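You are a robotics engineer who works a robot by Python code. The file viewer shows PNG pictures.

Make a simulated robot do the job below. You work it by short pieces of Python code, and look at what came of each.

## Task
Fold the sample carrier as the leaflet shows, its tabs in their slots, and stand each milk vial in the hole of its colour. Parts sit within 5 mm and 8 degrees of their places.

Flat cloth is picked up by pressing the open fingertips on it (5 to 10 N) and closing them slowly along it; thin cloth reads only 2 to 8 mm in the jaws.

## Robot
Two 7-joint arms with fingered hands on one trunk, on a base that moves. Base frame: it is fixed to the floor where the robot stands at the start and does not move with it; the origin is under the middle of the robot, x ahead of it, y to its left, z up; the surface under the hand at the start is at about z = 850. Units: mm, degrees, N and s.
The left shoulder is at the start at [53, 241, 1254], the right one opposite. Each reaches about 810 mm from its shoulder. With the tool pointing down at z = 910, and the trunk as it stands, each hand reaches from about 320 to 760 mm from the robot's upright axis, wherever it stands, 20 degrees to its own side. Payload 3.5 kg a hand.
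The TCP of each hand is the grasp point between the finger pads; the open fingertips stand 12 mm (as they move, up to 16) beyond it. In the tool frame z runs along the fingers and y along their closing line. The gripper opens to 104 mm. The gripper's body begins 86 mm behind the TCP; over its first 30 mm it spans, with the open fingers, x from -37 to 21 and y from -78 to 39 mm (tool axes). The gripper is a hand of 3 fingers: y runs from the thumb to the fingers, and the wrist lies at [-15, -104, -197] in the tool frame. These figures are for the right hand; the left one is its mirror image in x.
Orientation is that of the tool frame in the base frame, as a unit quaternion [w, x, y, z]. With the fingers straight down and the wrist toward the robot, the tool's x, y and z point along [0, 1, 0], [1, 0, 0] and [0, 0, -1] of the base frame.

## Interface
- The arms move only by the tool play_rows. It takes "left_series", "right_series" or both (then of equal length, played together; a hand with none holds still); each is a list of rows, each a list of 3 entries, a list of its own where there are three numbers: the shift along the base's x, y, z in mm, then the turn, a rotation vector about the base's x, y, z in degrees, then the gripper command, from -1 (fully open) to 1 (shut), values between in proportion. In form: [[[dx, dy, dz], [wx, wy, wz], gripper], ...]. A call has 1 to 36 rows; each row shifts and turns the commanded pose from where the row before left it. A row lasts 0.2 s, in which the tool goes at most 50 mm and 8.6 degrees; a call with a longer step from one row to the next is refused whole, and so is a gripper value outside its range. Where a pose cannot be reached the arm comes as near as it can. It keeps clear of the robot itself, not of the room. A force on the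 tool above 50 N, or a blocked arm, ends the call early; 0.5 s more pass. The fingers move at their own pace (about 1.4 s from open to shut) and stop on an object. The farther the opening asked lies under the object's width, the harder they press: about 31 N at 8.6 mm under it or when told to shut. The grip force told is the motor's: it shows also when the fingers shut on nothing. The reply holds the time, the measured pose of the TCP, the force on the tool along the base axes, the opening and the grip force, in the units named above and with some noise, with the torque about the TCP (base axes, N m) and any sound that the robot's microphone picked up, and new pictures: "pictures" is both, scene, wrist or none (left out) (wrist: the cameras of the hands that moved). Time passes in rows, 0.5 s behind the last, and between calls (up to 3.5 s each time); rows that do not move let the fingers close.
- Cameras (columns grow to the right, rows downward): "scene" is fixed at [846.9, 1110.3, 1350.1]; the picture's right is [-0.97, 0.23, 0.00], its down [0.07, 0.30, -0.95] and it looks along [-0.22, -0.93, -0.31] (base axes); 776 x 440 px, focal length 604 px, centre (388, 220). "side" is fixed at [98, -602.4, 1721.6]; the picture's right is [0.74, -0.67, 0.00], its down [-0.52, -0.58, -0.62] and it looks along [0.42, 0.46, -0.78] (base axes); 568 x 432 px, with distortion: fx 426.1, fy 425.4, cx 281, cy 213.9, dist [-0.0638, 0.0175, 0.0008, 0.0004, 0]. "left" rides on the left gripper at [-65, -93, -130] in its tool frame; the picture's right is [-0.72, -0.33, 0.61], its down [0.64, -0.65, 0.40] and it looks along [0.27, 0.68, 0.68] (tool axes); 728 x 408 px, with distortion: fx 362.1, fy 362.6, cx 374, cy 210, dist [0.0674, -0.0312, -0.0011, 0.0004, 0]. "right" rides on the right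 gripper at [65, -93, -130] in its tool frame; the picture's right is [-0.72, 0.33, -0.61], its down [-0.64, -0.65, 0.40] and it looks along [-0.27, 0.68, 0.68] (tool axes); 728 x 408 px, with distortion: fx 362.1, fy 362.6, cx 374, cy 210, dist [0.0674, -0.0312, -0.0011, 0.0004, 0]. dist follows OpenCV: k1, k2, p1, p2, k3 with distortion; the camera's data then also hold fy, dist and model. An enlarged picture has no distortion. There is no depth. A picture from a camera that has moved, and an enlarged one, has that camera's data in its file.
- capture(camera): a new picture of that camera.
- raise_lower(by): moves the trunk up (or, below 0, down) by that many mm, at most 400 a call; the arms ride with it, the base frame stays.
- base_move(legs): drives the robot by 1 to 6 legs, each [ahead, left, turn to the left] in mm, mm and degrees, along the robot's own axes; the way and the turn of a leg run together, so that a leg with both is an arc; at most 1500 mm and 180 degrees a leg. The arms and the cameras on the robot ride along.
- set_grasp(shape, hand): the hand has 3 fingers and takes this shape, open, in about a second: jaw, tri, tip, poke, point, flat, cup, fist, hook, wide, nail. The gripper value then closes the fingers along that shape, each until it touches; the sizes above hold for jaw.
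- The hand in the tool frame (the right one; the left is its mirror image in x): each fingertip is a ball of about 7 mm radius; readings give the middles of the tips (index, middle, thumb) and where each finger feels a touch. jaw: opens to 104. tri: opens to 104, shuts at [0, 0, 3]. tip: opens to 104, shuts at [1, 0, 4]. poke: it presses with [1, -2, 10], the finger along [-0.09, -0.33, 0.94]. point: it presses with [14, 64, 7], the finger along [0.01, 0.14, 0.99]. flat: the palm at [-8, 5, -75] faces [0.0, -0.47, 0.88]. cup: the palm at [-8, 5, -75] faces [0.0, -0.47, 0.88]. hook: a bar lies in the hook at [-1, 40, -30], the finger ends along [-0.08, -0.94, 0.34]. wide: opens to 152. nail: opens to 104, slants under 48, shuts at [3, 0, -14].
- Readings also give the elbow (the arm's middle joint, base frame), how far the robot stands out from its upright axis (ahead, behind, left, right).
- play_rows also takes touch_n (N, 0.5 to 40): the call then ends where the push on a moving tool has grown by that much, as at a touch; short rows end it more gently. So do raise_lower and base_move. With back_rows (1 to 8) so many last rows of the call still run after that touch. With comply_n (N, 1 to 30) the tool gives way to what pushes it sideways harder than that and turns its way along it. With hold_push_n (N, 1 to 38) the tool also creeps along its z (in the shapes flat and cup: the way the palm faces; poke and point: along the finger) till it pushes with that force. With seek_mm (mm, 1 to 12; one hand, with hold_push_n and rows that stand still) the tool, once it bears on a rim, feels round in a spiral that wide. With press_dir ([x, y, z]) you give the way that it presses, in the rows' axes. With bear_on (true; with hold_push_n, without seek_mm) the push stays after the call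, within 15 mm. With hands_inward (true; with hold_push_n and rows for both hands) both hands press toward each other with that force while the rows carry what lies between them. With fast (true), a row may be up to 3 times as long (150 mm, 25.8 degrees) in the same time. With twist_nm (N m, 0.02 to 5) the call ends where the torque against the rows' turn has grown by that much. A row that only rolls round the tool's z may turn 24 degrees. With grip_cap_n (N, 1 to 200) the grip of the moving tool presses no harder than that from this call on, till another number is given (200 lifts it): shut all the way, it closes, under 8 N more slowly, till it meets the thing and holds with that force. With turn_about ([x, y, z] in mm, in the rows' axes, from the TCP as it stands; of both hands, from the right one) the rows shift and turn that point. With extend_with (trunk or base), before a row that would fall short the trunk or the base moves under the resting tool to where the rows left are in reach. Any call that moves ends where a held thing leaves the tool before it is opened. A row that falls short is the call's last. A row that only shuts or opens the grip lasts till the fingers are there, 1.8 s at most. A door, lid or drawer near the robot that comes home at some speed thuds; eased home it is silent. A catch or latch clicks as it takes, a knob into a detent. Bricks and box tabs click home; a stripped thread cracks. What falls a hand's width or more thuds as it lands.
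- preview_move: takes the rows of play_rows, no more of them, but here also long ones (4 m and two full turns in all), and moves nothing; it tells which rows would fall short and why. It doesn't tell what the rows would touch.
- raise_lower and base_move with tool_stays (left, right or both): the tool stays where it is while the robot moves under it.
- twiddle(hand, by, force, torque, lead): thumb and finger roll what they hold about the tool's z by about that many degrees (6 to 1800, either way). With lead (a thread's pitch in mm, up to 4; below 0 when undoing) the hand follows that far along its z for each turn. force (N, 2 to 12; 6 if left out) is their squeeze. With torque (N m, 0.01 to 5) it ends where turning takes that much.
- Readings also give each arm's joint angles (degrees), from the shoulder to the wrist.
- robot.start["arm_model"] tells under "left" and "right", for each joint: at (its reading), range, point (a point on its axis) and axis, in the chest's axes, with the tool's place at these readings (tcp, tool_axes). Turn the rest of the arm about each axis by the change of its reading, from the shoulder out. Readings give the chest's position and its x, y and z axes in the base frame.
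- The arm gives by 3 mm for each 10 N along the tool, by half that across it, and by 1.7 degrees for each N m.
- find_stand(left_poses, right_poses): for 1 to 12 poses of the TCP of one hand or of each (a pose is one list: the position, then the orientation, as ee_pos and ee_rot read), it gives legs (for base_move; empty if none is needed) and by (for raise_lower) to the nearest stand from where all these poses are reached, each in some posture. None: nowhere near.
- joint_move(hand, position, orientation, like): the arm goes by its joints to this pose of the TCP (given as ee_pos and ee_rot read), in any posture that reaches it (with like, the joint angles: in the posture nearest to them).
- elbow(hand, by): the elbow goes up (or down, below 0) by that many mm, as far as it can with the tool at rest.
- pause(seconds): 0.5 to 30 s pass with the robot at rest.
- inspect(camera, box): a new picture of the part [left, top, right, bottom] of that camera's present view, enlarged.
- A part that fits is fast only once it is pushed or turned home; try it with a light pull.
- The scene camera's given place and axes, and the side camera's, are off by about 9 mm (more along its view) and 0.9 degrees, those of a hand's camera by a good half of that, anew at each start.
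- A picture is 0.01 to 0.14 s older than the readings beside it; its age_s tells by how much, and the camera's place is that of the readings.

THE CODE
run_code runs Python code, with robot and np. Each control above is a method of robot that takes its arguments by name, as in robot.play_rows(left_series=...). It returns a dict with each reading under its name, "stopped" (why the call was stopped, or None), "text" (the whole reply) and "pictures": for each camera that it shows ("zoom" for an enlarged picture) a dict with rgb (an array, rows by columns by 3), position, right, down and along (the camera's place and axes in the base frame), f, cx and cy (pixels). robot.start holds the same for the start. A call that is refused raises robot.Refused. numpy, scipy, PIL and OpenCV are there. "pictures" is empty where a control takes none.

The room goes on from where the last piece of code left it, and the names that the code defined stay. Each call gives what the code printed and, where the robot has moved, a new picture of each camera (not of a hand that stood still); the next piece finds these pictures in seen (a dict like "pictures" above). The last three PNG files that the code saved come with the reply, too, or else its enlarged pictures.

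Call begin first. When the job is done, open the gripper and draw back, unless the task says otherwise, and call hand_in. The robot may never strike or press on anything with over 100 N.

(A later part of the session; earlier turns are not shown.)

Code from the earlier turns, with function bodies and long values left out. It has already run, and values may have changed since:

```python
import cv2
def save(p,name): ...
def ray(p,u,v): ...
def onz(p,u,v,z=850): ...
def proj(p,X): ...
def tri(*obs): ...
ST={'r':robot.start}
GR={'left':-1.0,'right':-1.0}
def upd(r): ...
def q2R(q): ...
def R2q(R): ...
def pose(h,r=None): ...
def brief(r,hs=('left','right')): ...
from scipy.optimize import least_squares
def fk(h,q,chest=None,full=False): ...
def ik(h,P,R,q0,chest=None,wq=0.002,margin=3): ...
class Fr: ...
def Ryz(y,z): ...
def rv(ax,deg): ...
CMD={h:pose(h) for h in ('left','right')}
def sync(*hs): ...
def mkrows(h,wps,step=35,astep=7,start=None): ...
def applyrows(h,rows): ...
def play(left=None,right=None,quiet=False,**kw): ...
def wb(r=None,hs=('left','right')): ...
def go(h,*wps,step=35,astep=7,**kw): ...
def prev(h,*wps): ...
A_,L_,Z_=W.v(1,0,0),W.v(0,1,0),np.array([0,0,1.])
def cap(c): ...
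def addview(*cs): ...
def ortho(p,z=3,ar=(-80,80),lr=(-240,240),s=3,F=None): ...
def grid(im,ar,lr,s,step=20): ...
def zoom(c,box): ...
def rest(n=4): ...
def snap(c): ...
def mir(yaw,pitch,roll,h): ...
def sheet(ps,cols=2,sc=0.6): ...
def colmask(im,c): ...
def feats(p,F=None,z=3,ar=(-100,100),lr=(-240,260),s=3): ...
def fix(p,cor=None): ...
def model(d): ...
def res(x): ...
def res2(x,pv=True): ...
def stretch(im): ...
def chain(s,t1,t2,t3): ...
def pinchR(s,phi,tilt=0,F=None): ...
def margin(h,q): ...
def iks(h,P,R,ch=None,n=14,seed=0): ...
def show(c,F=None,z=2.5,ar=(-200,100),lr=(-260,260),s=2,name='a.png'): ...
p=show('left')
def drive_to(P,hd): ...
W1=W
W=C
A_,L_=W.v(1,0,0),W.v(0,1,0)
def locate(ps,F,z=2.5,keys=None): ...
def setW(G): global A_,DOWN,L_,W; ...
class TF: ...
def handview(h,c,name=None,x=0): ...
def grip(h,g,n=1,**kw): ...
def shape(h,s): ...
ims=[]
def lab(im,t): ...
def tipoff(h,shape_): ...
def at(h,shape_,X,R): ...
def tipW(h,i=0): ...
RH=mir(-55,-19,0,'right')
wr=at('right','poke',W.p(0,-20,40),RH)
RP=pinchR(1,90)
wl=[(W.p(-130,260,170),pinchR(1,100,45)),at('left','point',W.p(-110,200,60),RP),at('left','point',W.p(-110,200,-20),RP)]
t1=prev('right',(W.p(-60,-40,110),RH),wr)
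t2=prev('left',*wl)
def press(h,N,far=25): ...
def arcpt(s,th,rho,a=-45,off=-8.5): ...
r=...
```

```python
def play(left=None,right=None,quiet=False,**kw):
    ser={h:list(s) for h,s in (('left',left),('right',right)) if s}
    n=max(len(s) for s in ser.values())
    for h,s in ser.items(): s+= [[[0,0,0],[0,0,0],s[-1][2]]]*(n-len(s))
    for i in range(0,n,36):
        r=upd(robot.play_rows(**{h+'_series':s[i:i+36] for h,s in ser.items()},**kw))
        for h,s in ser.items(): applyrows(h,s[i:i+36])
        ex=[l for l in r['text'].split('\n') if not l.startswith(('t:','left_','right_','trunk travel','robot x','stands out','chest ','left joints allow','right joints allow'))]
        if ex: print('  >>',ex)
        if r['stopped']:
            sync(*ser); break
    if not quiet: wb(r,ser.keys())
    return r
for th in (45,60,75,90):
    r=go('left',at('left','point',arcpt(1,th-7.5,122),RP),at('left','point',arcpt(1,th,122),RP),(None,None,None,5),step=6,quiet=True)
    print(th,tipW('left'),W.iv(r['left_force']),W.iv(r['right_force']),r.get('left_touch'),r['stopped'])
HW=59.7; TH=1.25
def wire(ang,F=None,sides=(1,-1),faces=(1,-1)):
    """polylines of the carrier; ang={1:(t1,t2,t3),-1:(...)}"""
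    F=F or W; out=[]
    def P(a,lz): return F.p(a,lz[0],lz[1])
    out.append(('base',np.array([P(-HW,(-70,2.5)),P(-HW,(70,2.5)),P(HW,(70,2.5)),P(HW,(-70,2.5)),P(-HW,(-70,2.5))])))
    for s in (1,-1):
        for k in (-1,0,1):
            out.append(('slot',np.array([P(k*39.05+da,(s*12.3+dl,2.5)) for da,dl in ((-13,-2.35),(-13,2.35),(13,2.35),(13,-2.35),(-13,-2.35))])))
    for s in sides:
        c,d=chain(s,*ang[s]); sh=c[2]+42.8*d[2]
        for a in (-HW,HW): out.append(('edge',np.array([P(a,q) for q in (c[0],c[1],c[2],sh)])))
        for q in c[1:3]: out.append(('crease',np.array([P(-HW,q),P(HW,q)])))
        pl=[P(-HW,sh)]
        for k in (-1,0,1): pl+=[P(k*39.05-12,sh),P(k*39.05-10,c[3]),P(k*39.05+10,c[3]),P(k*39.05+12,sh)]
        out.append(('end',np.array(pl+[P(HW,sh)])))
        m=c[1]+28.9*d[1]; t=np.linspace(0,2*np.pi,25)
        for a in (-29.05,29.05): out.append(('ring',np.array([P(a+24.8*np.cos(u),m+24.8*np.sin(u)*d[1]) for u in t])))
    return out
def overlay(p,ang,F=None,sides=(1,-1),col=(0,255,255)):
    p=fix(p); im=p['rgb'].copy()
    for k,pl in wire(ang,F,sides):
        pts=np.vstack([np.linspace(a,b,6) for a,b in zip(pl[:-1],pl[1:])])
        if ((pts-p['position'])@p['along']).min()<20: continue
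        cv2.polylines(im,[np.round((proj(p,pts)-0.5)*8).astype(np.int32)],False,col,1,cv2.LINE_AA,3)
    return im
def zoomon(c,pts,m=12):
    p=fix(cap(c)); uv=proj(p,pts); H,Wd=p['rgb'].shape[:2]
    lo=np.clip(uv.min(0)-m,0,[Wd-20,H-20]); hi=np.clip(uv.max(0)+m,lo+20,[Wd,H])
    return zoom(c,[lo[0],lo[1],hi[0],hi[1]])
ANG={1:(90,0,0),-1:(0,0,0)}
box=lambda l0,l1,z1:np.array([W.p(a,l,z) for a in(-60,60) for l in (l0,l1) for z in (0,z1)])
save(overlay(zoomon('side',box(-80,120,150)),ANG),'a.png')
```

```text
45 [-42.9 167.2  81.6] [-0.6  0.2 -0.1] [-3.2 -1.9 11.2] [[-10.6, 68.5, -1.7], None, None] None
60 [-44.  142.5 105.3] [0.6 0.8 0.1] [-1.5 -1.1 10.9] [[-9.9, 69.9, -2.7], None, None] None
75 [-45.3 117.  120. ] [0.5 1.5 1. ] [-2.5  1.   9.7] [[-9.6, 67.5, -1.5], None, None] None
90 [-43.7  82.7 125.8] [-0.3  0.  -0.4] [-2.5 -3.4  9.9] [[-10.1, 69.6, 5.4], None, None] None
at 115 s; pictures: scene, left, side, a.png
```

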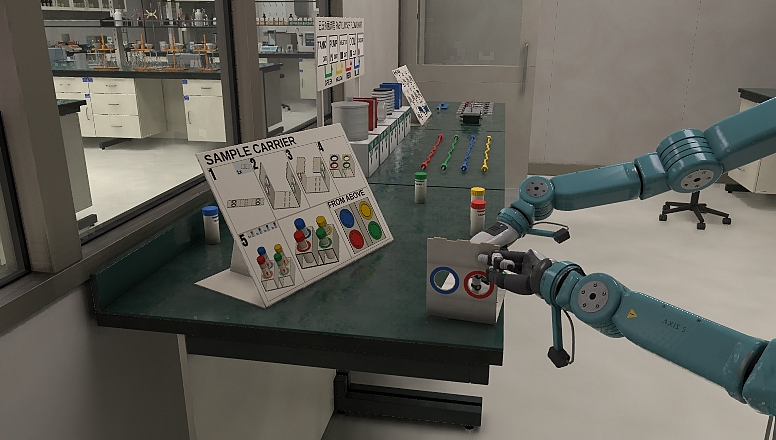

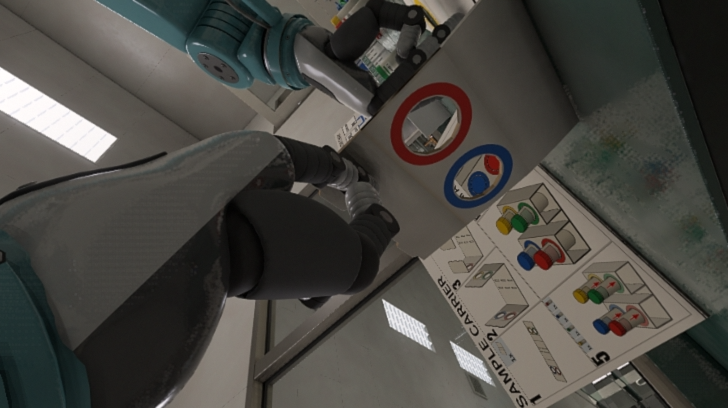

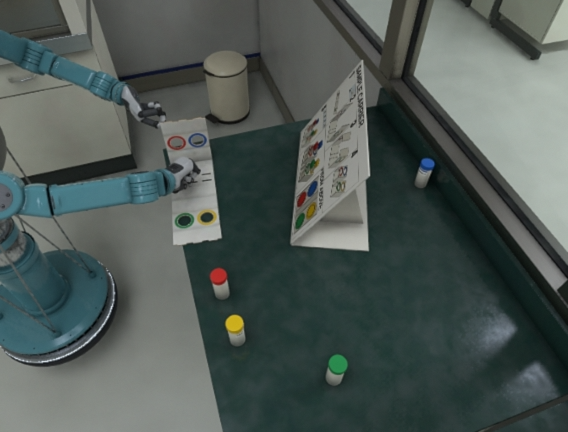

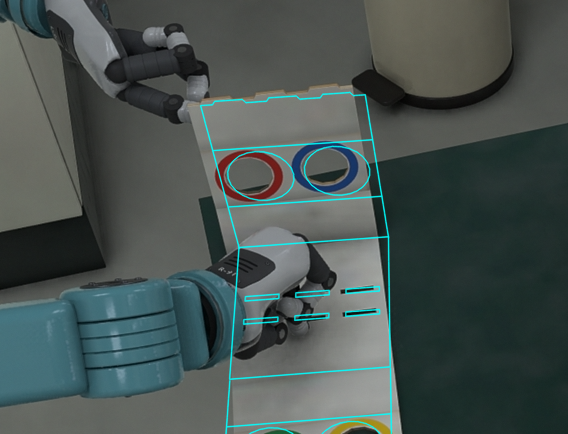

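```python
def panels(ang,F):
    """each: origin(3), ea, ed, n, length, name"""
    out=[(F.p(0,-70,TH),F.v(1,0,0),F.v(0,1,0),Z_,140,('base',0))]
    for s in (1,-1):
        c,d=chain(s,*ang[s])
        for k,Ln in enumerate((45,57.5,42.8)):
            out.append((F.p(0,c[k][0],c[k][1]-1.5+TH),F.v(1,0,0),F.v(0,*d[k]),F.v(0,-s*d[k][1],s*d[k][0]),Ln,(('wall','top','flap')[k],s)))
    return out
def esamples():
    S=[] # (panel idx, a, d, ta, td, kind)
    Ls=[140,45,57.5,42.8,45,57.5,42.8]
    for i,Ln in enumerate(Ls):
        for a in (-HW,HW):
            for d in np.arange(4,Ln-3,4): S.append((i,a,d,0,1,0))
        if i in (2,5):
            for a in (-29.05,29.05):
                for u in np.linspace(0,2*np.pi,32,endpoint=False): S.append((i,a+24.8*np.cos(u),28.9+24.8*np.sin(u),-np.sin(u),np.cos(u),1 if a<0 else 2))
        if i in (3,6):
            for k in (-1,0,1):
                for da in (-7,-3.5,0,3.5,7): S.append((i,k*39.05+da,45.8,1,0,0))
            for a in (-56,-23,-19.5,-16,16,19.5,23,56): S.append((i,a,42.8,1,0,0))
        if i==0:
            for s in (1,-1):
                for k in (-1,0,1):
                    for da in (-9,-3,3,9): S.append((0,k*39.05+da,70+s*12.3,1,0,3))
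    return np.array(S)
ES=esamples()
def espts(p,pn):
    idx=ES[:,0].astype(int); O=np.array([q[0] for q in pn])[idx]; EA=np.array([q[1] for q in pn])[idx]; ED=np.array([q[2] for q in pn])[idx]; N=np.array([q[3] for q in pn])[idx]
    X=O+ES[:,1:2]*EA+ES[:,2:3]*ED; V=p['position']-X; cs=(V*N).sum(1)/np.linalg.norm(V,axis=1); sg=np.sign(cs)
    T=ES[:,3:4]*EA+ES[:,4:5]*ED
    # silhouette: if the cut edge faces the camera take its far rim
    out=np.where(ES[:,3:4]==0,np.sign(ES[:,1:2])*EA,ED); far=((V*out).sum(1)>0)&(ES[:,5]==0)
    return X+N*(sg*TH)[:,None],T,cs,far,N*(sg*TH)[:,None]
def visible(p,X,pn):
    o=p['position']; D=X-o; vis=np.ones(len(X),bool)
    for j,(O,ea,ed,n,Ln,nm) in enumerate(pn):
        den=D@n; t=((O-o)@n)/np.where(abs(den)<1e-9,1e-9,den); Y=o+D*t[:,None]-O
        vis&=~((t>0)&(t<0.985)&(abs(Y@ea)<HW+1)&(Y@ed>-1)&(Y@ed<Ln+2)&(ES[:,0]!=j))
    return vis
RC={(2,1):'red',(2,2):'blue',(5,1):'green',(5,2):'yellow'}
def fit(ps,ang,F,free=('F',1,-1),rad=(8,5,3,2,1.5),verbose=True):
    ps=[fix(p) for p in ps]; ang={s:np.array(ang[s],float) for s in (1,-1)}
    x=np.r_[0,0,0,ang[1],ang[-1]]; m=np.array([('F' in free)]*3+[(1 in free)]*3+[(-1 in free)]*3); xi=x.copy()
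    def un(x): return {1:x[3:6],-1:x[6:9]},Fr(F.p(x[0],x[1],0),F.hd+x[2])
    ims=[cv2.GaussianBlur(p['rgb'].astype(np.float32),(0,0),0.8) for p in ps]
    for rd in rad:
        pn=panels(*un(x)); obs=[]
        for p,im in zip(ps,ims):
            X,T,cs,far,nn_=espts(p,pn); dep=(X-p['position'])@p['along']; uv=proj(p,X); t=proj(p,X+T)-uv; tl=np.linalg.norm(t,axis=1); n=np.stack([-t[:,1],t[:,0]],1)/np.maximum(tl,1e-6)[:,None]
            sc=p['f']/np.maximum(dep,1); H,Wd=im.shape[:2]
            ok=visible(p,X,pn)&(dep>30)&(uv[:,0]>3)&(uv[:,0]<Wd-3)&(uv[:,1]>3)&(uv[:,1]<H-3)&((abs(cs)>0.15)|(ES[:,5]==0))&(tl>0.2*sc)
            s_=np.linspace(-1,1,41)[None,:]*np.maximum(rd*sc,2.5)[:,None]
            def smp(o):
                q=uv[:,None,:]+(s_+o)[:,:,None]*n[:,None,:]-0.5
                return cv2.remap(im,q[...,0].astype(np.float32),q[...,1].astype(np.float32),cv2.INTER_LINEAR,borderMode=cv2.BORDER_REPLICATE)
            # orient n to point to the outside of the feature
            ctr=np.array([pn[int(e[0])][0]+pn[int(e[0])][1]*((-29.05 if e[5]==1 else 29.05) if e[5] in(1,2) else (e[1] if e[3] else e[1]*0.9))+pn[int(e[0])][2]*(28.9 if e[5] in(1,2) else e[2]-3*e[3]) for e in ES])+nn_
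            sg=np.sign(((uv-proj(p,ctr))*n).sum(1)); sg[sg==0]=1; n=n*sg[:,None]
            a,b=smp(-1.0),smp(1.0)
            sat=lambda v:(v.max(-1)-v.min(-1))/(v.max(-1)+10)
            g=np.linalg.norm(a-b,axis=2)/(0.5*(a+b).mean(2)+20)
            white=np.clip((0.38-sat(a))*8,0,1)*np.clip((a.mean(2)-35)/25,0,1)*(a[...,0]>a[...,2])
            sco=np.where((ES[:,5]==0)[:,None],g*white,np.clip(sat(a)-sat(b),0,1)*2*np.clip((0.5-sat(smp(3.0)))*6,0,1)*(smp(3.0)[...,0]>smp(3.0)[...,2]))
            w2=np.maximum(3.8*sc*np.maximum(abs(cs),0.5),2)[:,None]
            cc=cv2.GaussianBlur(smp(0).mean(2),(5,1),0); dk=(np.minimum(smp(-w2).mean(2),smp(w2).mean(2))-0.5*(smp(-w2*0.25).mean(2)+smp(w2*0.25).mean(2)))/100
            sco=np.where((ES[:,5]==3)[:,None],dk,sco)*np.exp(-0.5*np.linspace(-1,1,41)**2)[None,:]
            k=sco.argmax(1); ok&=(sco.max(1)>0.14)&(k>0)&(k<40)
            obs.append((p,ok,uv+n*s_[np.arange(len(k)),k][:,None],n,sc))
        def rs(y):
            xx=x.copy(); xx[m]=y; pn=panels(*un(xx))
            return np.concatenate([(((proj(p,espts(p,pn)[0])-q)*n).sum(1)/sc)[ok] for p,ok,q,n,sc in obs]+[(y-xi[m])*0.02])
        s=least_squares(rs,x[m],loss='cauchy',f_scale=max(0.4,rd/4),max_nfev=25); x[m]=s.x
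    a,G=un(x)
    if verbose:
        cnt=[int(sum((ok&(ES[:,0]==i)).sum() for _,ok,*_2 in obs)) for i in range(7)]
        print('fit: shift',x[:2],'turn %.2f'%x[2],'L',a[1],'R',a[-1],'n',cnt,'med %.2f'%np.median(abs(s.fun)),'tipL',chain(1,*a[1])[0][3],'tipR',chain(-1,*a[-1])[0][3])
    return a,G
def views(cs,pts):
    return [cap(c) if c in('left','right') else zoomon(c,pts) for c in cs]
def showfit(ps,ang,F,name='a.png',sc=0.9): save(sheet([overlay(p,ang,F) for p in ps],2,sc),name)
ps=views(('side','scene','right','left'),box(-220,120,150))
print('pushed'); a_,G=fit(ps,{1:(80,10,3),-1:(0,0,0)},Fr(W.o,W.hd+3),free=('F',1))
go('left',*[at('left','point',arcpt(1,th,125),RP) for th in (80,70,60,50,40)],(None,None,None,4),step=6)
ps=views(('side','scene','right','left'),box(-220,160,150))
print('free'); ANG,G=fit(ps,{1:(66,4,2),-1:(0,0,0)},G,free=('F',1),rad=(20,14,8,5,3,2,1.5))
showfit(ps,ANG,G)
```

```text
pushed
fit: shift [-3.5 -2.1] turn 1.52 L [79.9  9.5 -3.5] R [0. 0. 0.] n [134, 66, 326, 94, 22, 101, 56] med 0.41 tipL [ 81.9 149. ] tipR [-218.3    1.5]
t=120.6 stopped=None
 left: W [-45.  237.7  90.6] err [-0.5  0.   1. ] [-0.2 -0.   0.1] F [ 0.  -0.4  0.3] T [-0.01, 0.01, 0.0] w 96.2 gf 0.0 q [ 30  43 -47  80  12  20 -54]
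free
fit: shift [-8.8 -4.3] turn 0.38 L [52.3 -0.5  5.5] R [0. 0. 0.] n [117, 51, 306, 104, 32, 121, 67] med 0.41 tipL [157.8 120.9] tipR [-218.3    1.5]
at 121 s; pictures: scene, left, side, a.png
```

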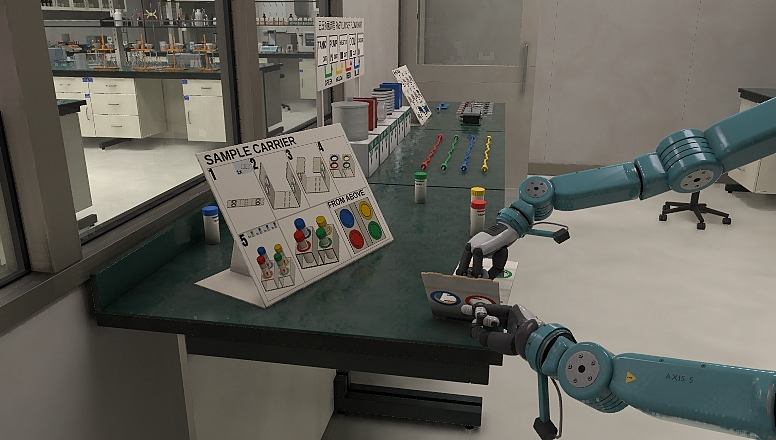

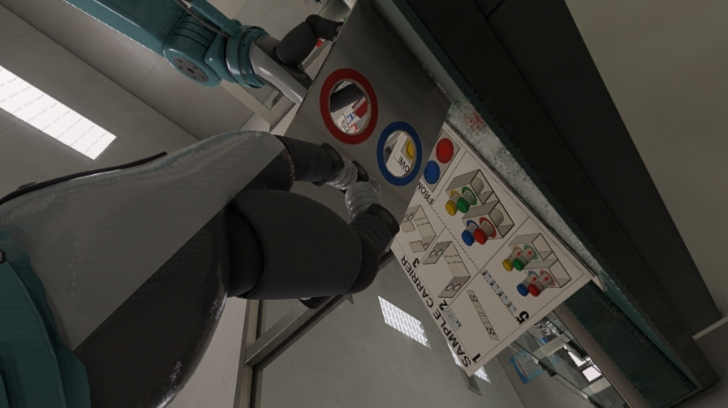

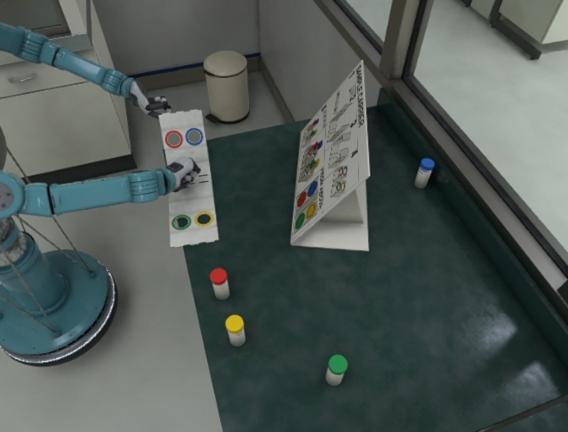

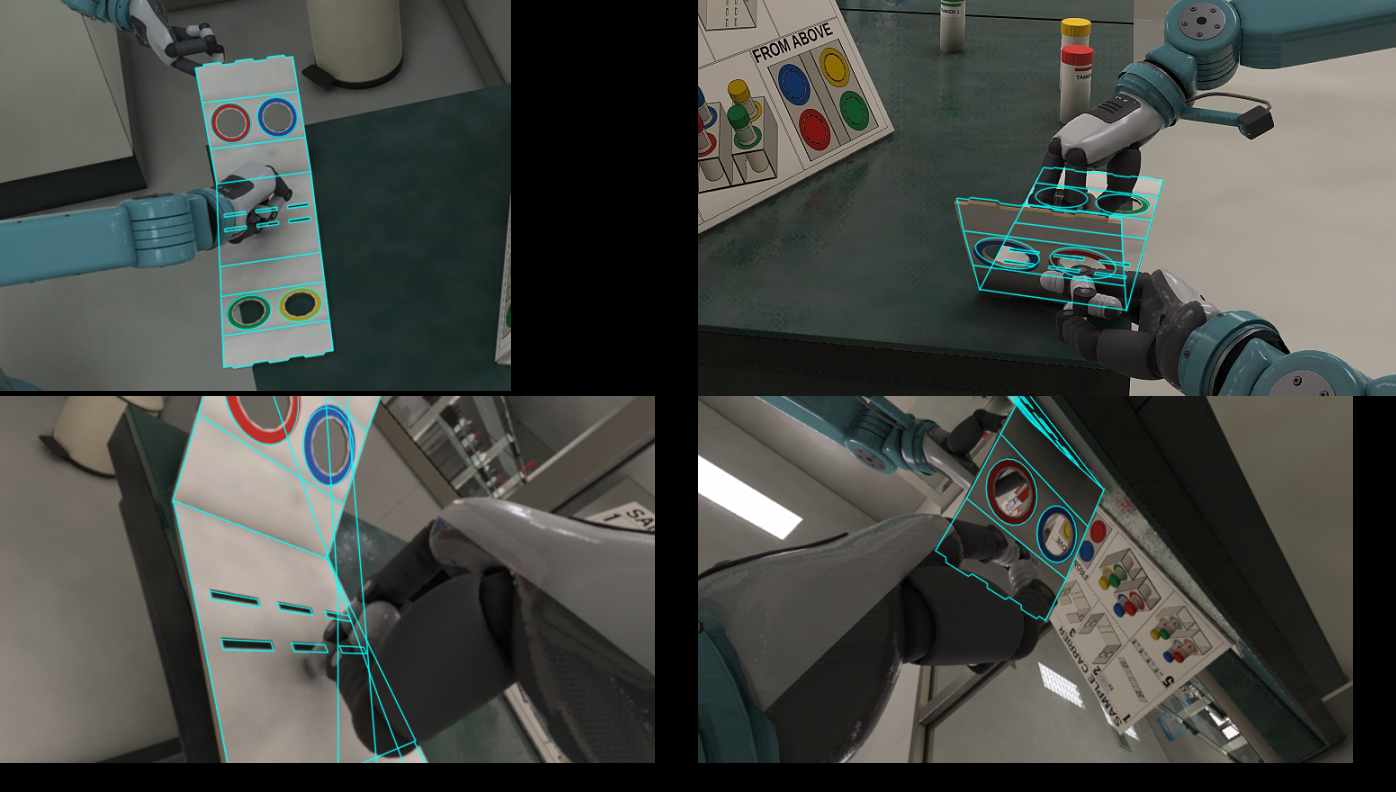

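```python
wb(); print(tipW('right'),ST['r']['right_fingertips'],ST['r'].get('right_touch'),ST['r'].get('left_touch'),ST['r']['chest position'])
print('blank',W.inv(G.o),G.hd-W.hd)
r=upd(robot.pause(seconds=1.0)); wb(r,['right'])
ps=views(('side','right','left'),box(-220,160,150))
ANG,G2=fit(ps,ANG,G,free=('F',1))
print(tipW('right'),ST['r']['right_fingertips'],ST['r'].get('right_touch'))
save(zoom('right',[280,200,440,340]),'a.png')
```

```text
t=120.6 stopped=None
 left: W [-45.  237.7  90.6] err [-0.5  0.   1. ] [-0.2 -0.   0.1] F [ 0.  -0.4  0.3] T [-0.01, 0.01, 0.0] w 96.2 gf 0.0 q [ 30  43 -47  80  12  20 -54]
 right: W [ -6.6 -25.3  11.6] err [2.3 2.9 5.7] [ 0.2  0.  -0. ] F [-1.1  1.2  9.9] T [0.04, 0.13, 0.02] w 0.1 gf 0.0 q [ 60   3 -45  31  88 -40 -66]
[-16.8 -32.2   9. ] [[4.3, -11.7, -1.3], [-9.5, -3.9, -47.4], [6.1, -2.3, -40.6]] [[6.9, -10.5, 6.8], None, None] None [-39.8, 533.6, 1257.4]
blank [-11.8  -7.3   0. ] 4.895685428193865
t=121.6 stopped=None
 right: W [ -7.1 -27.5  11.7] err [1.8 0.6 5.8] [0.2 0.1 0. ] F [-1.9 -1.3 10.5] T [-0.04, 0.13, -0.01] w 0.1 gf 0.2 q [ 60   3 -45  31  88 -40 -66]
fit: shift [ 1.7 -0.2] turn -0.07 L [52.2  0.6 -1. ] R [0. 0. 0.] n [97, 50, 231, 67, 19, 76, 44] med 0.41 tipL [160.6 118.9] tipR [-218.3    1.5]
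[-16.3 -33.6  10.5] [[4.0, -10.0, -2.2], [-9.5, -3.9, -47.4], [6.1, -2.3, -40.6]] [[6.2, -8.8, 5.9], None, None]
at 122 s; pictures: scene, side, a.png
```

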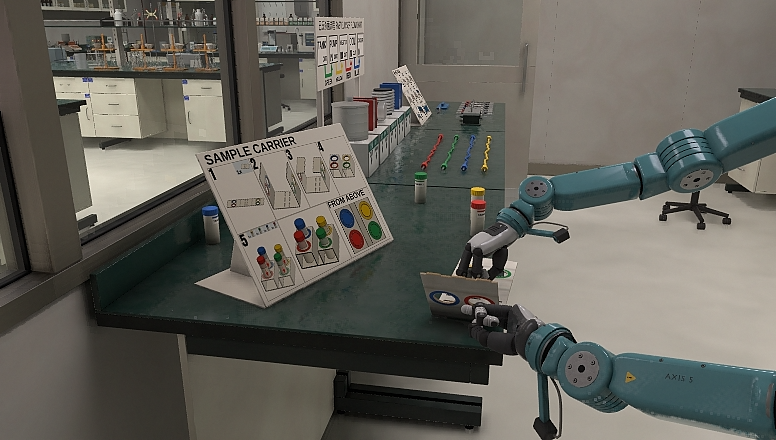

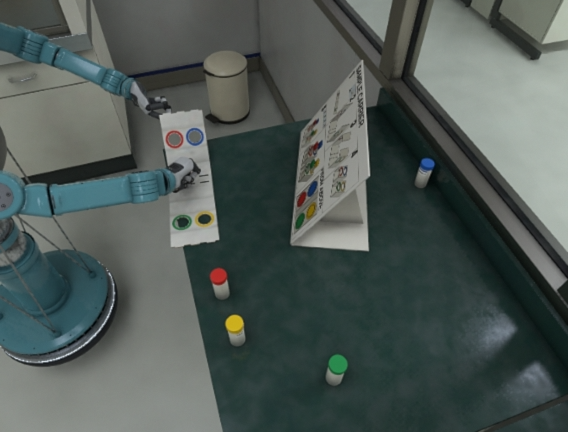

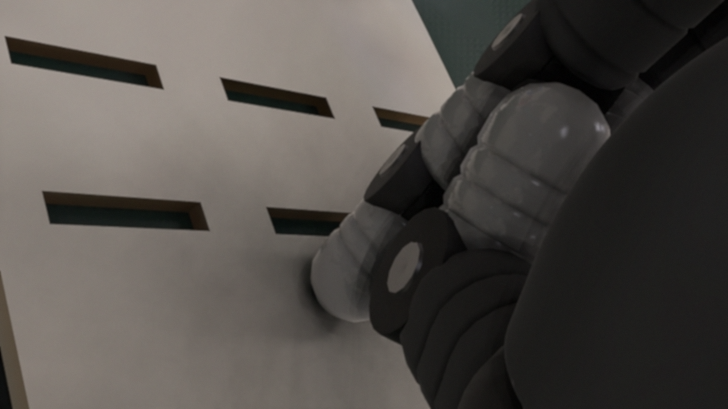

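```python
go('right',(CMD['right'][0]+12*Z_,None),step=3,quiet=True)
go('right',(W.p(-70,-60,90),None),step=15)
ps=views(('side','right','left','scene'),box(-220,160,150))
ANG,G=fit(ps,ANG,G2,free=('F',1),rad=(14,8,5,3,2,1.5))
setW(G)
shape('right','jaw'); r=grip('right',1,2,quiet=True,grip_cap_n=15); print(r['right_fingertips'],r['right_finger_force'])
def holdR(h,yaw=35,inc=55): return mir(-yaw,-(90-inc),0,h)
RH=holdR('right',38,55)
wr=(W.p(-25,-35,30),RH)
t=prev('right',(W.p(-60,-60,70),RH),wr)
if 'every row is in reach' in t: go('right',(W.p(-60,-60,70),RH),wr,step=20)
edge=lambda l:None
TE=[W1.p(-167.4,143,0),W1.p(-115.2,-286.7,0)]
def tedge(l):
    a,b=W.inv(TE[0]),W.inv(TE[1]); return a[0]+(l-a[1])*(b[0]-a[0])/(b[1]-a[1])
print([round(tedge(l),1) for l in (70,0,-70,-200)])
```

```text
t=125.6 stopped=None
 right: W [-69.9 -59.4  87.6] err [ 0.1  0.6 -2.4] [-0.   0.2  0. ] F [-0.2  0.3 -0.1] T [0.0, -0.02, 0.01] w 0.1 gf 0.1 q [ 52  26 -50  79  70 -44 -26]
fit: shift [2.9 2.1] turn 0.03 L [53.1 -1.7  2.9] R [0. 0. 0.] n [167, 53, 298, 131, 33, 161, 85] med 0.31 tipL [159.6 119.6] tipR [-218.3    1.5]
[[5.7, 48.9, 6.2], [-11.2, 4.4, 3.8], [-0.1, -3.7, 3.6]] 0.2
right preview: every row is in reach
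right fingertips at the last pose, as now bent (base frame): [[461.0, 161.0, 902.0], [426.0, 140.0, 878.0], [418.0, 150.0, 874.0]]
t=134.7 stopped=None
 right: W [-23.4 -33.7  29.6] err [ 1.6  1.3 -0.4] [-0.   0.2  0.2] F [ 0.6 -0.1 -0.3] T [0.02, 0.05, -0.02] w 9.8 gf 0.1 q [ 45  19 -52  65  86 -14 -46]
[np.float64(-67.3), np.float64(-59.5), np.float64(-51.6), np.float64(-37.1)]
at 135 s; pictures: scene, right, side, 181_zoom.png, 185_zoom.png
```

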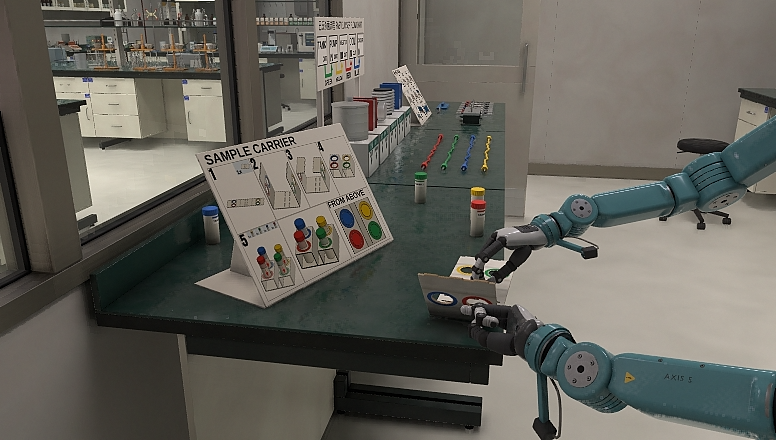

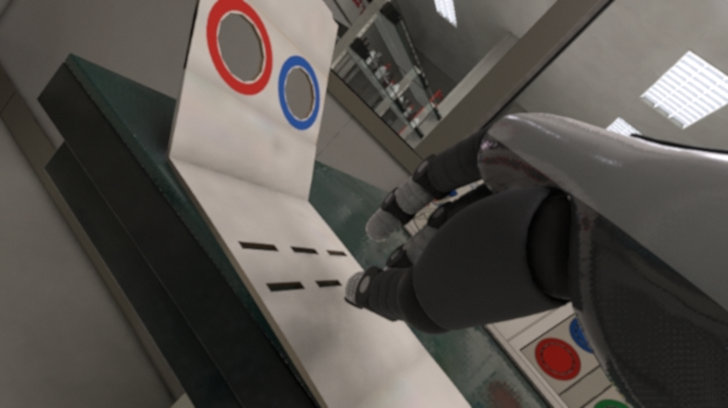

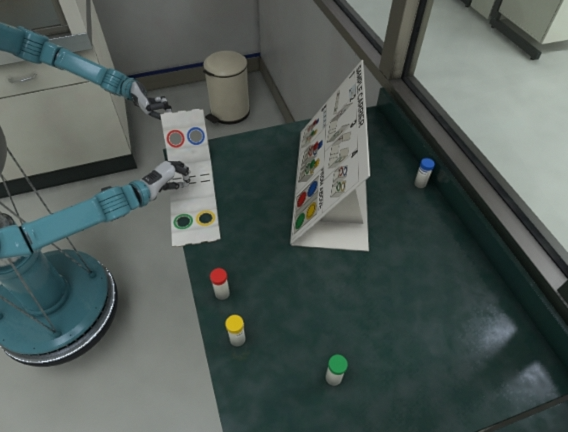

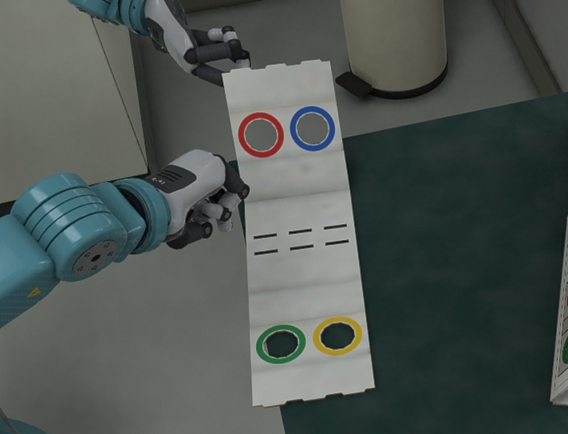

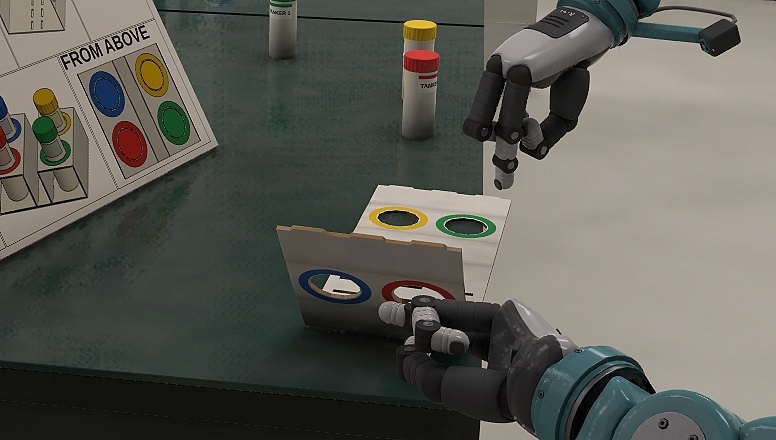

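```python
go('right',(W.p(-70,-70,90),None),step=20,quiet=True)
r=grip('right',-1,1,quiet=True); r=grip('right',-1,3,quiet=True); print(r['right_fingertips'],r.get('right_touch'))
r=grip('right',0.5,3,quiet=True); print(r['right_fingertips'],r.get('right_touch'))
r=grip('right',1,3,quiet=True); print(r['right_fingertips'],r['right_finger_force'],r.get('right_touch'))
```

```text
[[6.4, 57.7, 3.2], [-10.6, 59.4, 3.2], [0.8, -60.5, 2.6]] None
[[5.9, 19.1, 4.7], [-11.1, 20.0, 3.4], [0.5, -19.7, 3.2]] None
[[8.5, 2.1, 4.1], [-12.1, 1.2, 2.6], [-0.9, -1.8, 2.2]] 14.9 None
at 143 s; pictures: scene, right, side
```

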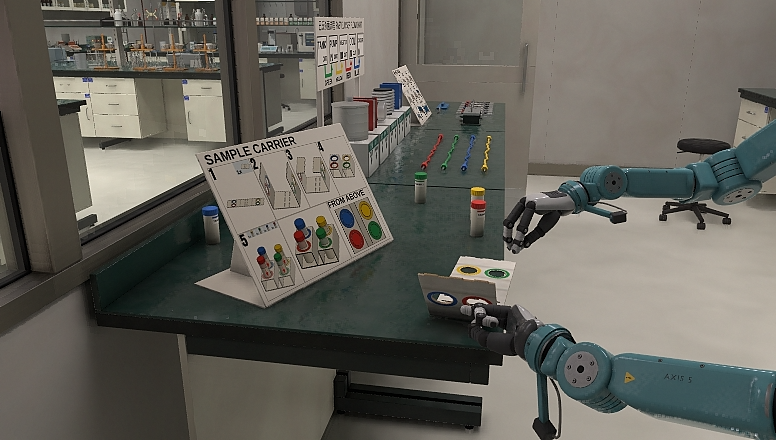

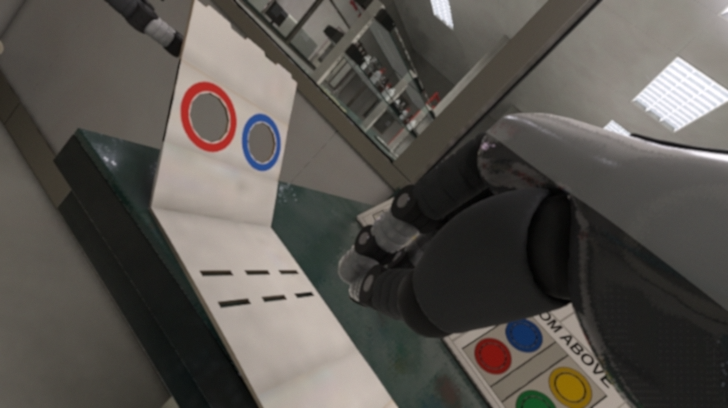

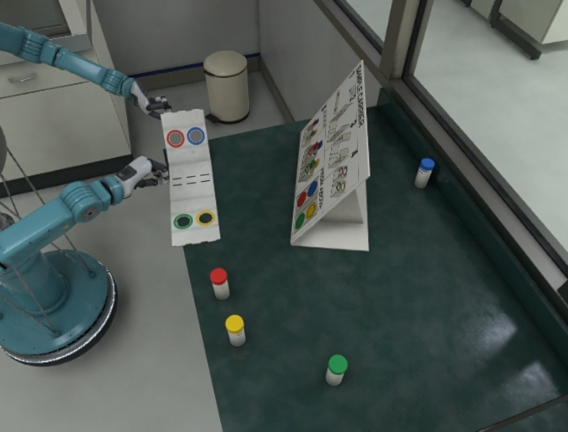

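```python
def press(h,N,far=25):
    r=go(h,(CMD[h][0]-far*Z_,None),step=2.5,touch_n=2.0,quiet=True)
    print('touch at',W.inv(pose(h)[0]),r.get(h+'_touch'))
    for i in range(4):
        r=go(h,(None,None,None,5),quiet=True); f=r[h+'_force'][2]
        if abs(f-N)<1.2: break
        go(h,(CMD[h][0]-np.clip((N-f)*0.45,-3,3)*Z_,None,None,2),quiet=True)
    wb(r,[h]); print(r[h+'_fingertips'],r.get(h+'_touch'))
go('right',(W.p(-25,-35,40),RH),(W.p(-25,-35,24),RH),step=15,quiet=True)
press('right',5)
go('left',*[at('left','point',arcpt(1,th,122,off=-5.5),RP) for th in (40,50,60,70,80,90,100)],(None,None,None,3),step=6)
ps=views(('side','scene','right','left'),box(-220,120,150))
a_,G=fit(ps,{1:(88,14,2),-1:(0,0,0)},W,free=('F',1),rad=(14,8,5,3,2,1.5)); print(tipW('left'))
showfit(ps,a_,G)
```

```text
>> ["stopped in row 5 (right hand): the force on the tool changed by as much as was asked; the commanded pose now lies on the row's line, as far along as the tool got"]
touch at [-24.  -35.8  14.5] None
t=150.9 stopped=None
 right: W [-24.5 -34.8  14.4] err [-0.5  1.   3.3] [ 0.2 -0.2 -0.1] F [-1.6 -0.8  5.1] T [-0.03, 0.03, -0.01] w 0.0 gf 15.2 q [ 44  17 -50  61  96 -15 -59]
[[8.3, 2.6, 3.9], [-11.4, 1.9, 3.3], [-0.2, -0.4, 0.1]] None
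t=157.4 stopped=None
 left: W [-37.5 119.5 138.1] err [ 1.4 -1.   1.2] [-0.1 -0.  -0. ] F [-0.1  0.7  0. ] T [0.02, 0.0, -0.02] w 0.0 gf 0.1 q [ 28  30 -42  95   7  -3 -60]
fit: shift [0.7 0.3] turn -0.00 L [96.   6.4 -3.5] R [0. 0. 0.] n [135, 64, 349, 89, 39, 78, 43] med 0.46 tipL [ 45.8 147.6] tipR [-218.3    1.5]
[-43.4  56.9 125.2]
at 157 s; pictures: scene, right, left, side, a.png
```

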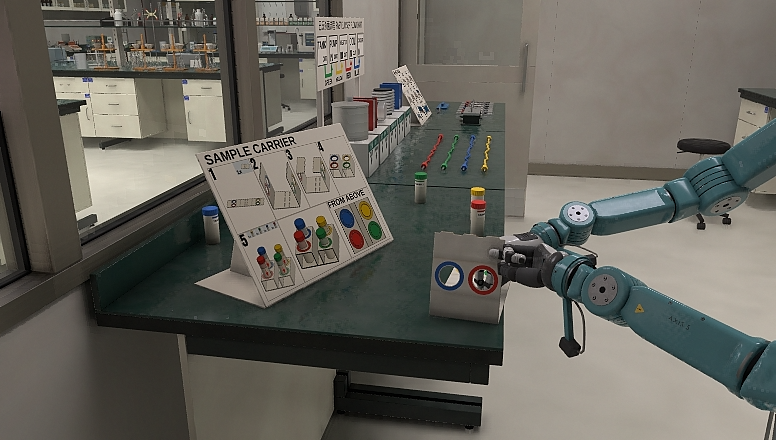

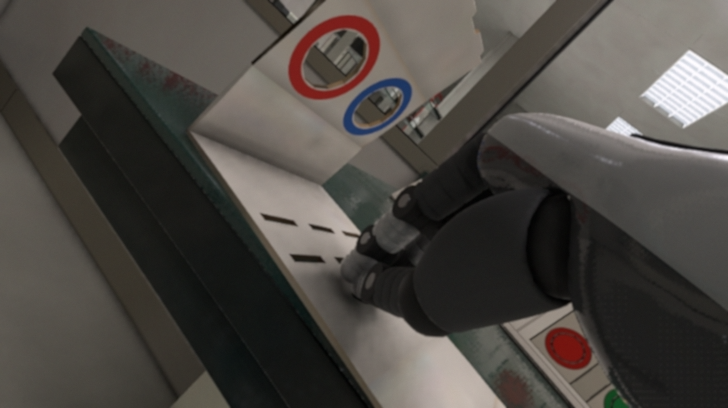

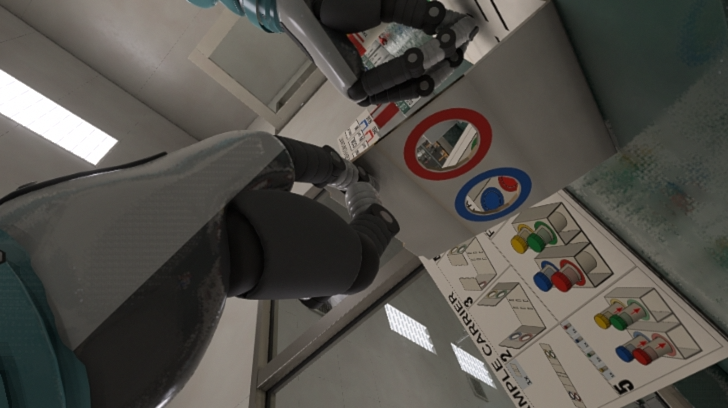

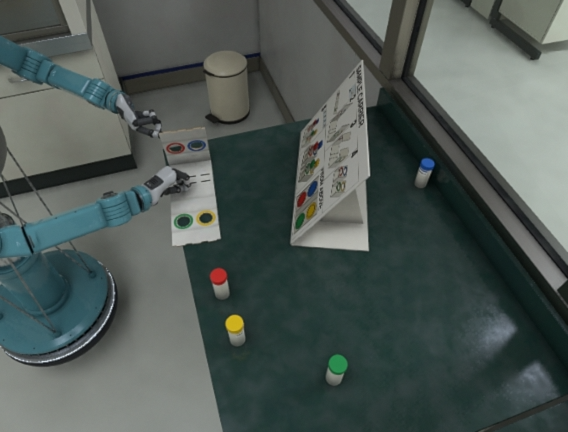

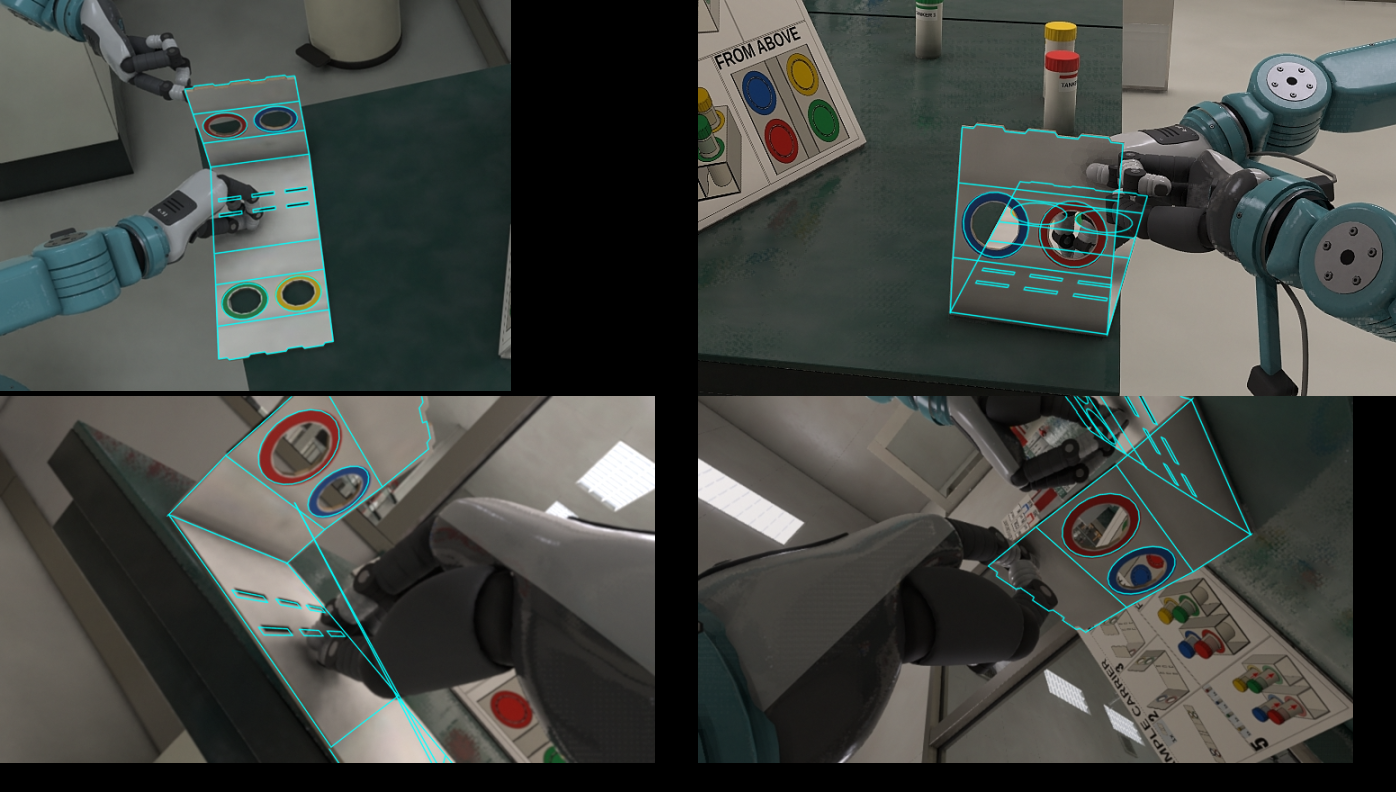

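```python
for th in (107,114,120):
    r=go('left',at('left','point',arcpt(1,th,122,off=-5.5),RP),(None,None,None,5),step=5,quiet=True)
    print(th,tipW('left'),W.iv(r['left_force']),W.iv(r['right_force']),r.get('left_touch'),r['stopped'])
ps=views(('side','scene','right','left'),box(-220,120,150))
a_,G=fit(ps,{1:(113,10,0),-1:(0,0,0)},W,free=('F',1),rad=(14,8,5,3,2,1.5))
go('left',*[at('left','point',arcpt(1,th,122,off=-5.5),RP) for th in (110,100,90,80,70,62)],(None,None,None,3),step=6)
ps=views(('side','scene','right','left'),box(-220,120,150))
ANG,G=fit(ps,{1:(88,0,0),-1:(0,0,0)},W,free=('F',1),rad=(25,14,8,5,3,2,1.5))
showfit(ps,ANG,G)
```

```text
107 [-44.1  44.  121.2] [-0.7 -0.1  0.5] [-1.5 -1.5  3.9] [[-19.6, 69.3, 4.8], None, None] None
114 [-43.4  29.8 117.1] [0.7 0.9 0.2] [-1.4 -0.8  3.9] [[-18.9, 68.0, -2.8], None, None] None
120 [-43.9  18.1 112.2] [-0.9 -0.5 -0.5] [-1.4 -0.8  4.4] [[-18.5, 70.0, -3.7], None, None] None
fit: shift [ 0.9 -0.6] turn 0.01 L [114.4   7.3  -2.9] R [0. 0. 0.] n [150, 59, 346, 113, 43, 92, 48] med 0.48 tipL [ -0.9 131.5] tipR [-218.3    1.5]
t=168.2 stopped=None
 left: W [-38.2 198.3 120.8] err [ 0.6 -0.  -0.1] [-0.1 -0.  -0. ] F [ 0.  -0.2  0.6] T [0.03, 0.01, 0.04] w 95.8 gf 0.0 q [ 25  41 -41  93   9   7 -55]
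fit: shift [1.1 0.6] turn -0.06 L [83.3  2.4  1.2] R [0. 0. 0.] n [121, 67, 325, 109, 32, 73, 50] med 0.39 tipL [ 82.2 149.3] tipR [-218.3    1.5]
at 168 s; pictures: scene, left, side, a.png
```

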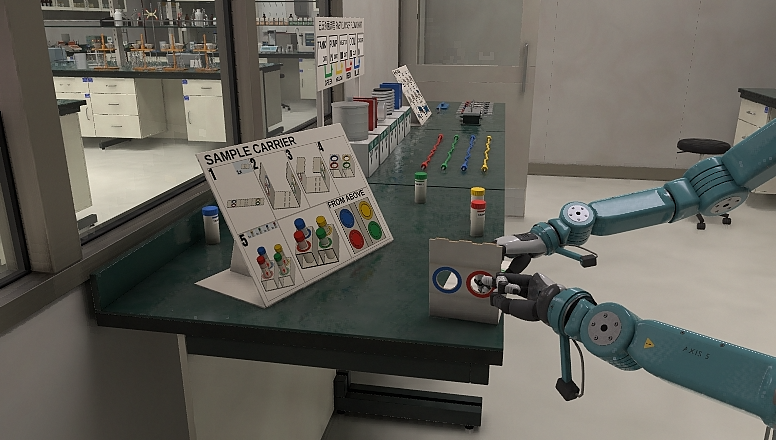

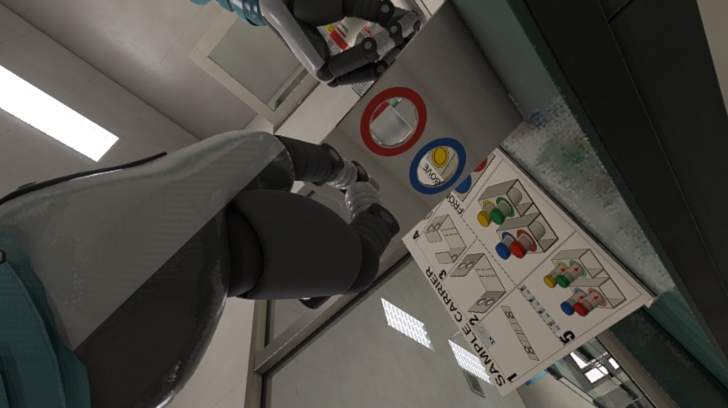

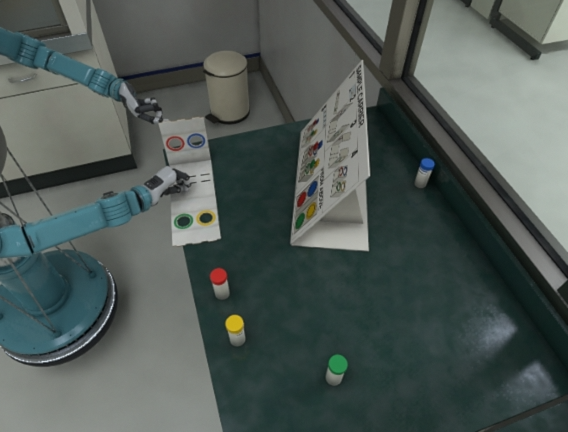

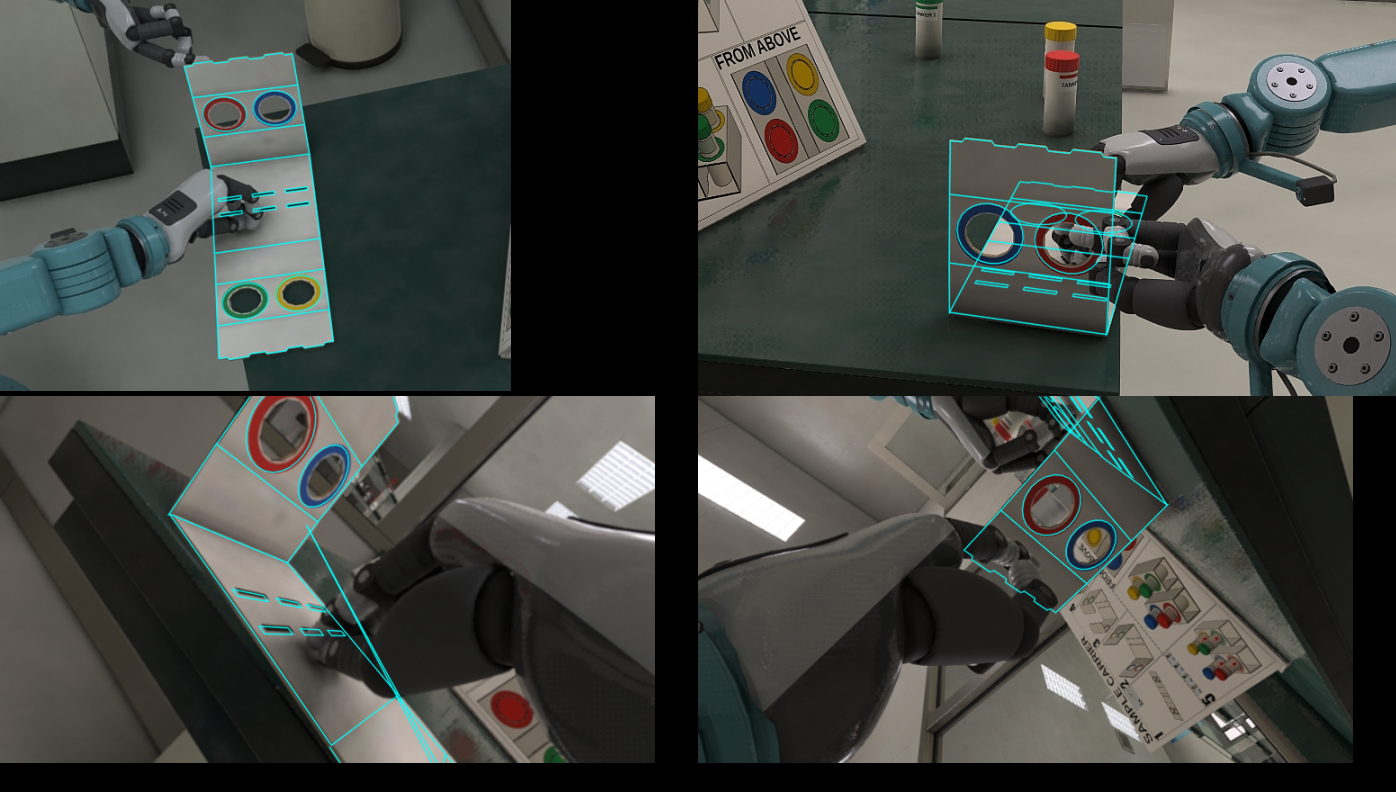

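```python
setW(G)
def safego(h,*wps,**kw):
    rows=mkrows(h,wps,1e9,170); t=robot.preview_move(**{h+'_series':rows})['text']
    if 'every row is in reach' not in t: print(h,'NOT MOVED:',t); raise RuntimeError('reach')
    return go(h,*wps,**kw)
def shutjaw(h,capn=15):
    shape(h,'jaw'); grip(h,-1,4,quiet=True); grip(h,0.5,3,quiet=True); r=grip(h,1,3,quiet=True,grip_cap_n=capn); print(h,r[h+'_fingertips'])
go('left',(CMD['left'][0]-70*A_,None),step=15,quiet=True)
go('right',(CMD['right'][0]+15*Z_,None),step=3,quiet=True)
RPR=pinchR(-1,90)
safego('right',(W.p(-90,-90,80),None),(W.p(-130,-200,90),None),step=25)
shape('right','point')
safego('right',at('right','point',W.p(-110,-205,60),RPR),at('right','point',W.p(-100,-205,-15),RPR),step=25)
HL=holdR('left',30,55)
safego('left',(W.p(-140,110,110),HL),step=25)
shutjaw('left')
safego('left',(W.p(-110,60,60),HL),step=20)
ps=views(('side','scene','right','left'),box(-220,120,150))
ANG,G=fit(ps,ANG,W,free=('F',1))
p=fix(ps[0]); save(grid(ortho(p,0,(-110,70),(-300,0),3,G),(-110,70),(-300,0),3),'a.png')
```

```text
t=173.2 stopped=None
 right: W [-130.7 -197.7   92.2] err [-0.7  2.3  2.2] [ 0.4 -0.1 -0.2] F [ 0.4 -0.6  0. ] T [-0.03, 0.03, 0.0] w 0.0 gf 15.4 q [ 31  55 -44  98 106 -16 -51]
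right NOT MOVED: right hand would fall short: row 1, 2 (row 1: joint 7 at its end (1 is at the shoulder); short by 4.0 mm and 5.0 degrees; another posture of the arm reaches the last pose; with extend_with the robot looks for a place from which the rows are in reach)
right fingertips at the last pose, as now bent (base frame): [[267.0, 45.0, 837.0], [184.0, 8.0, 859.0], [228.0, 29.0, 832.0]]
Traceback (most recent call last):
  File "code31", line 14, in <module>
    safego('right',at('right','point',W.p(-110,-205,60),RPR),at('right','point',W.p(-100,-205,-15),RPR),step=25)
    ~~~~~~^^^^^^^^^^^^^^^^^^^^^^^^^^^^^^^^^^^^^^^^^^^^^^^^^^^^^^^^^^^^^^^^^^^^^^^^^^^^^^^^^^^^^^^^^^^^^^^^^^^^^^
  File "code31", line 5, in safego
    if 'every row is in reach' not in t: print(h,'NOT MOVED:',t); raise RuntimeError('reach')
                                                                  ^^^^^^^^^^^^^^^^^^^^^^^^^^^
RuntimeError: reach
at 175 s; pictures: scene, right, left, side
```

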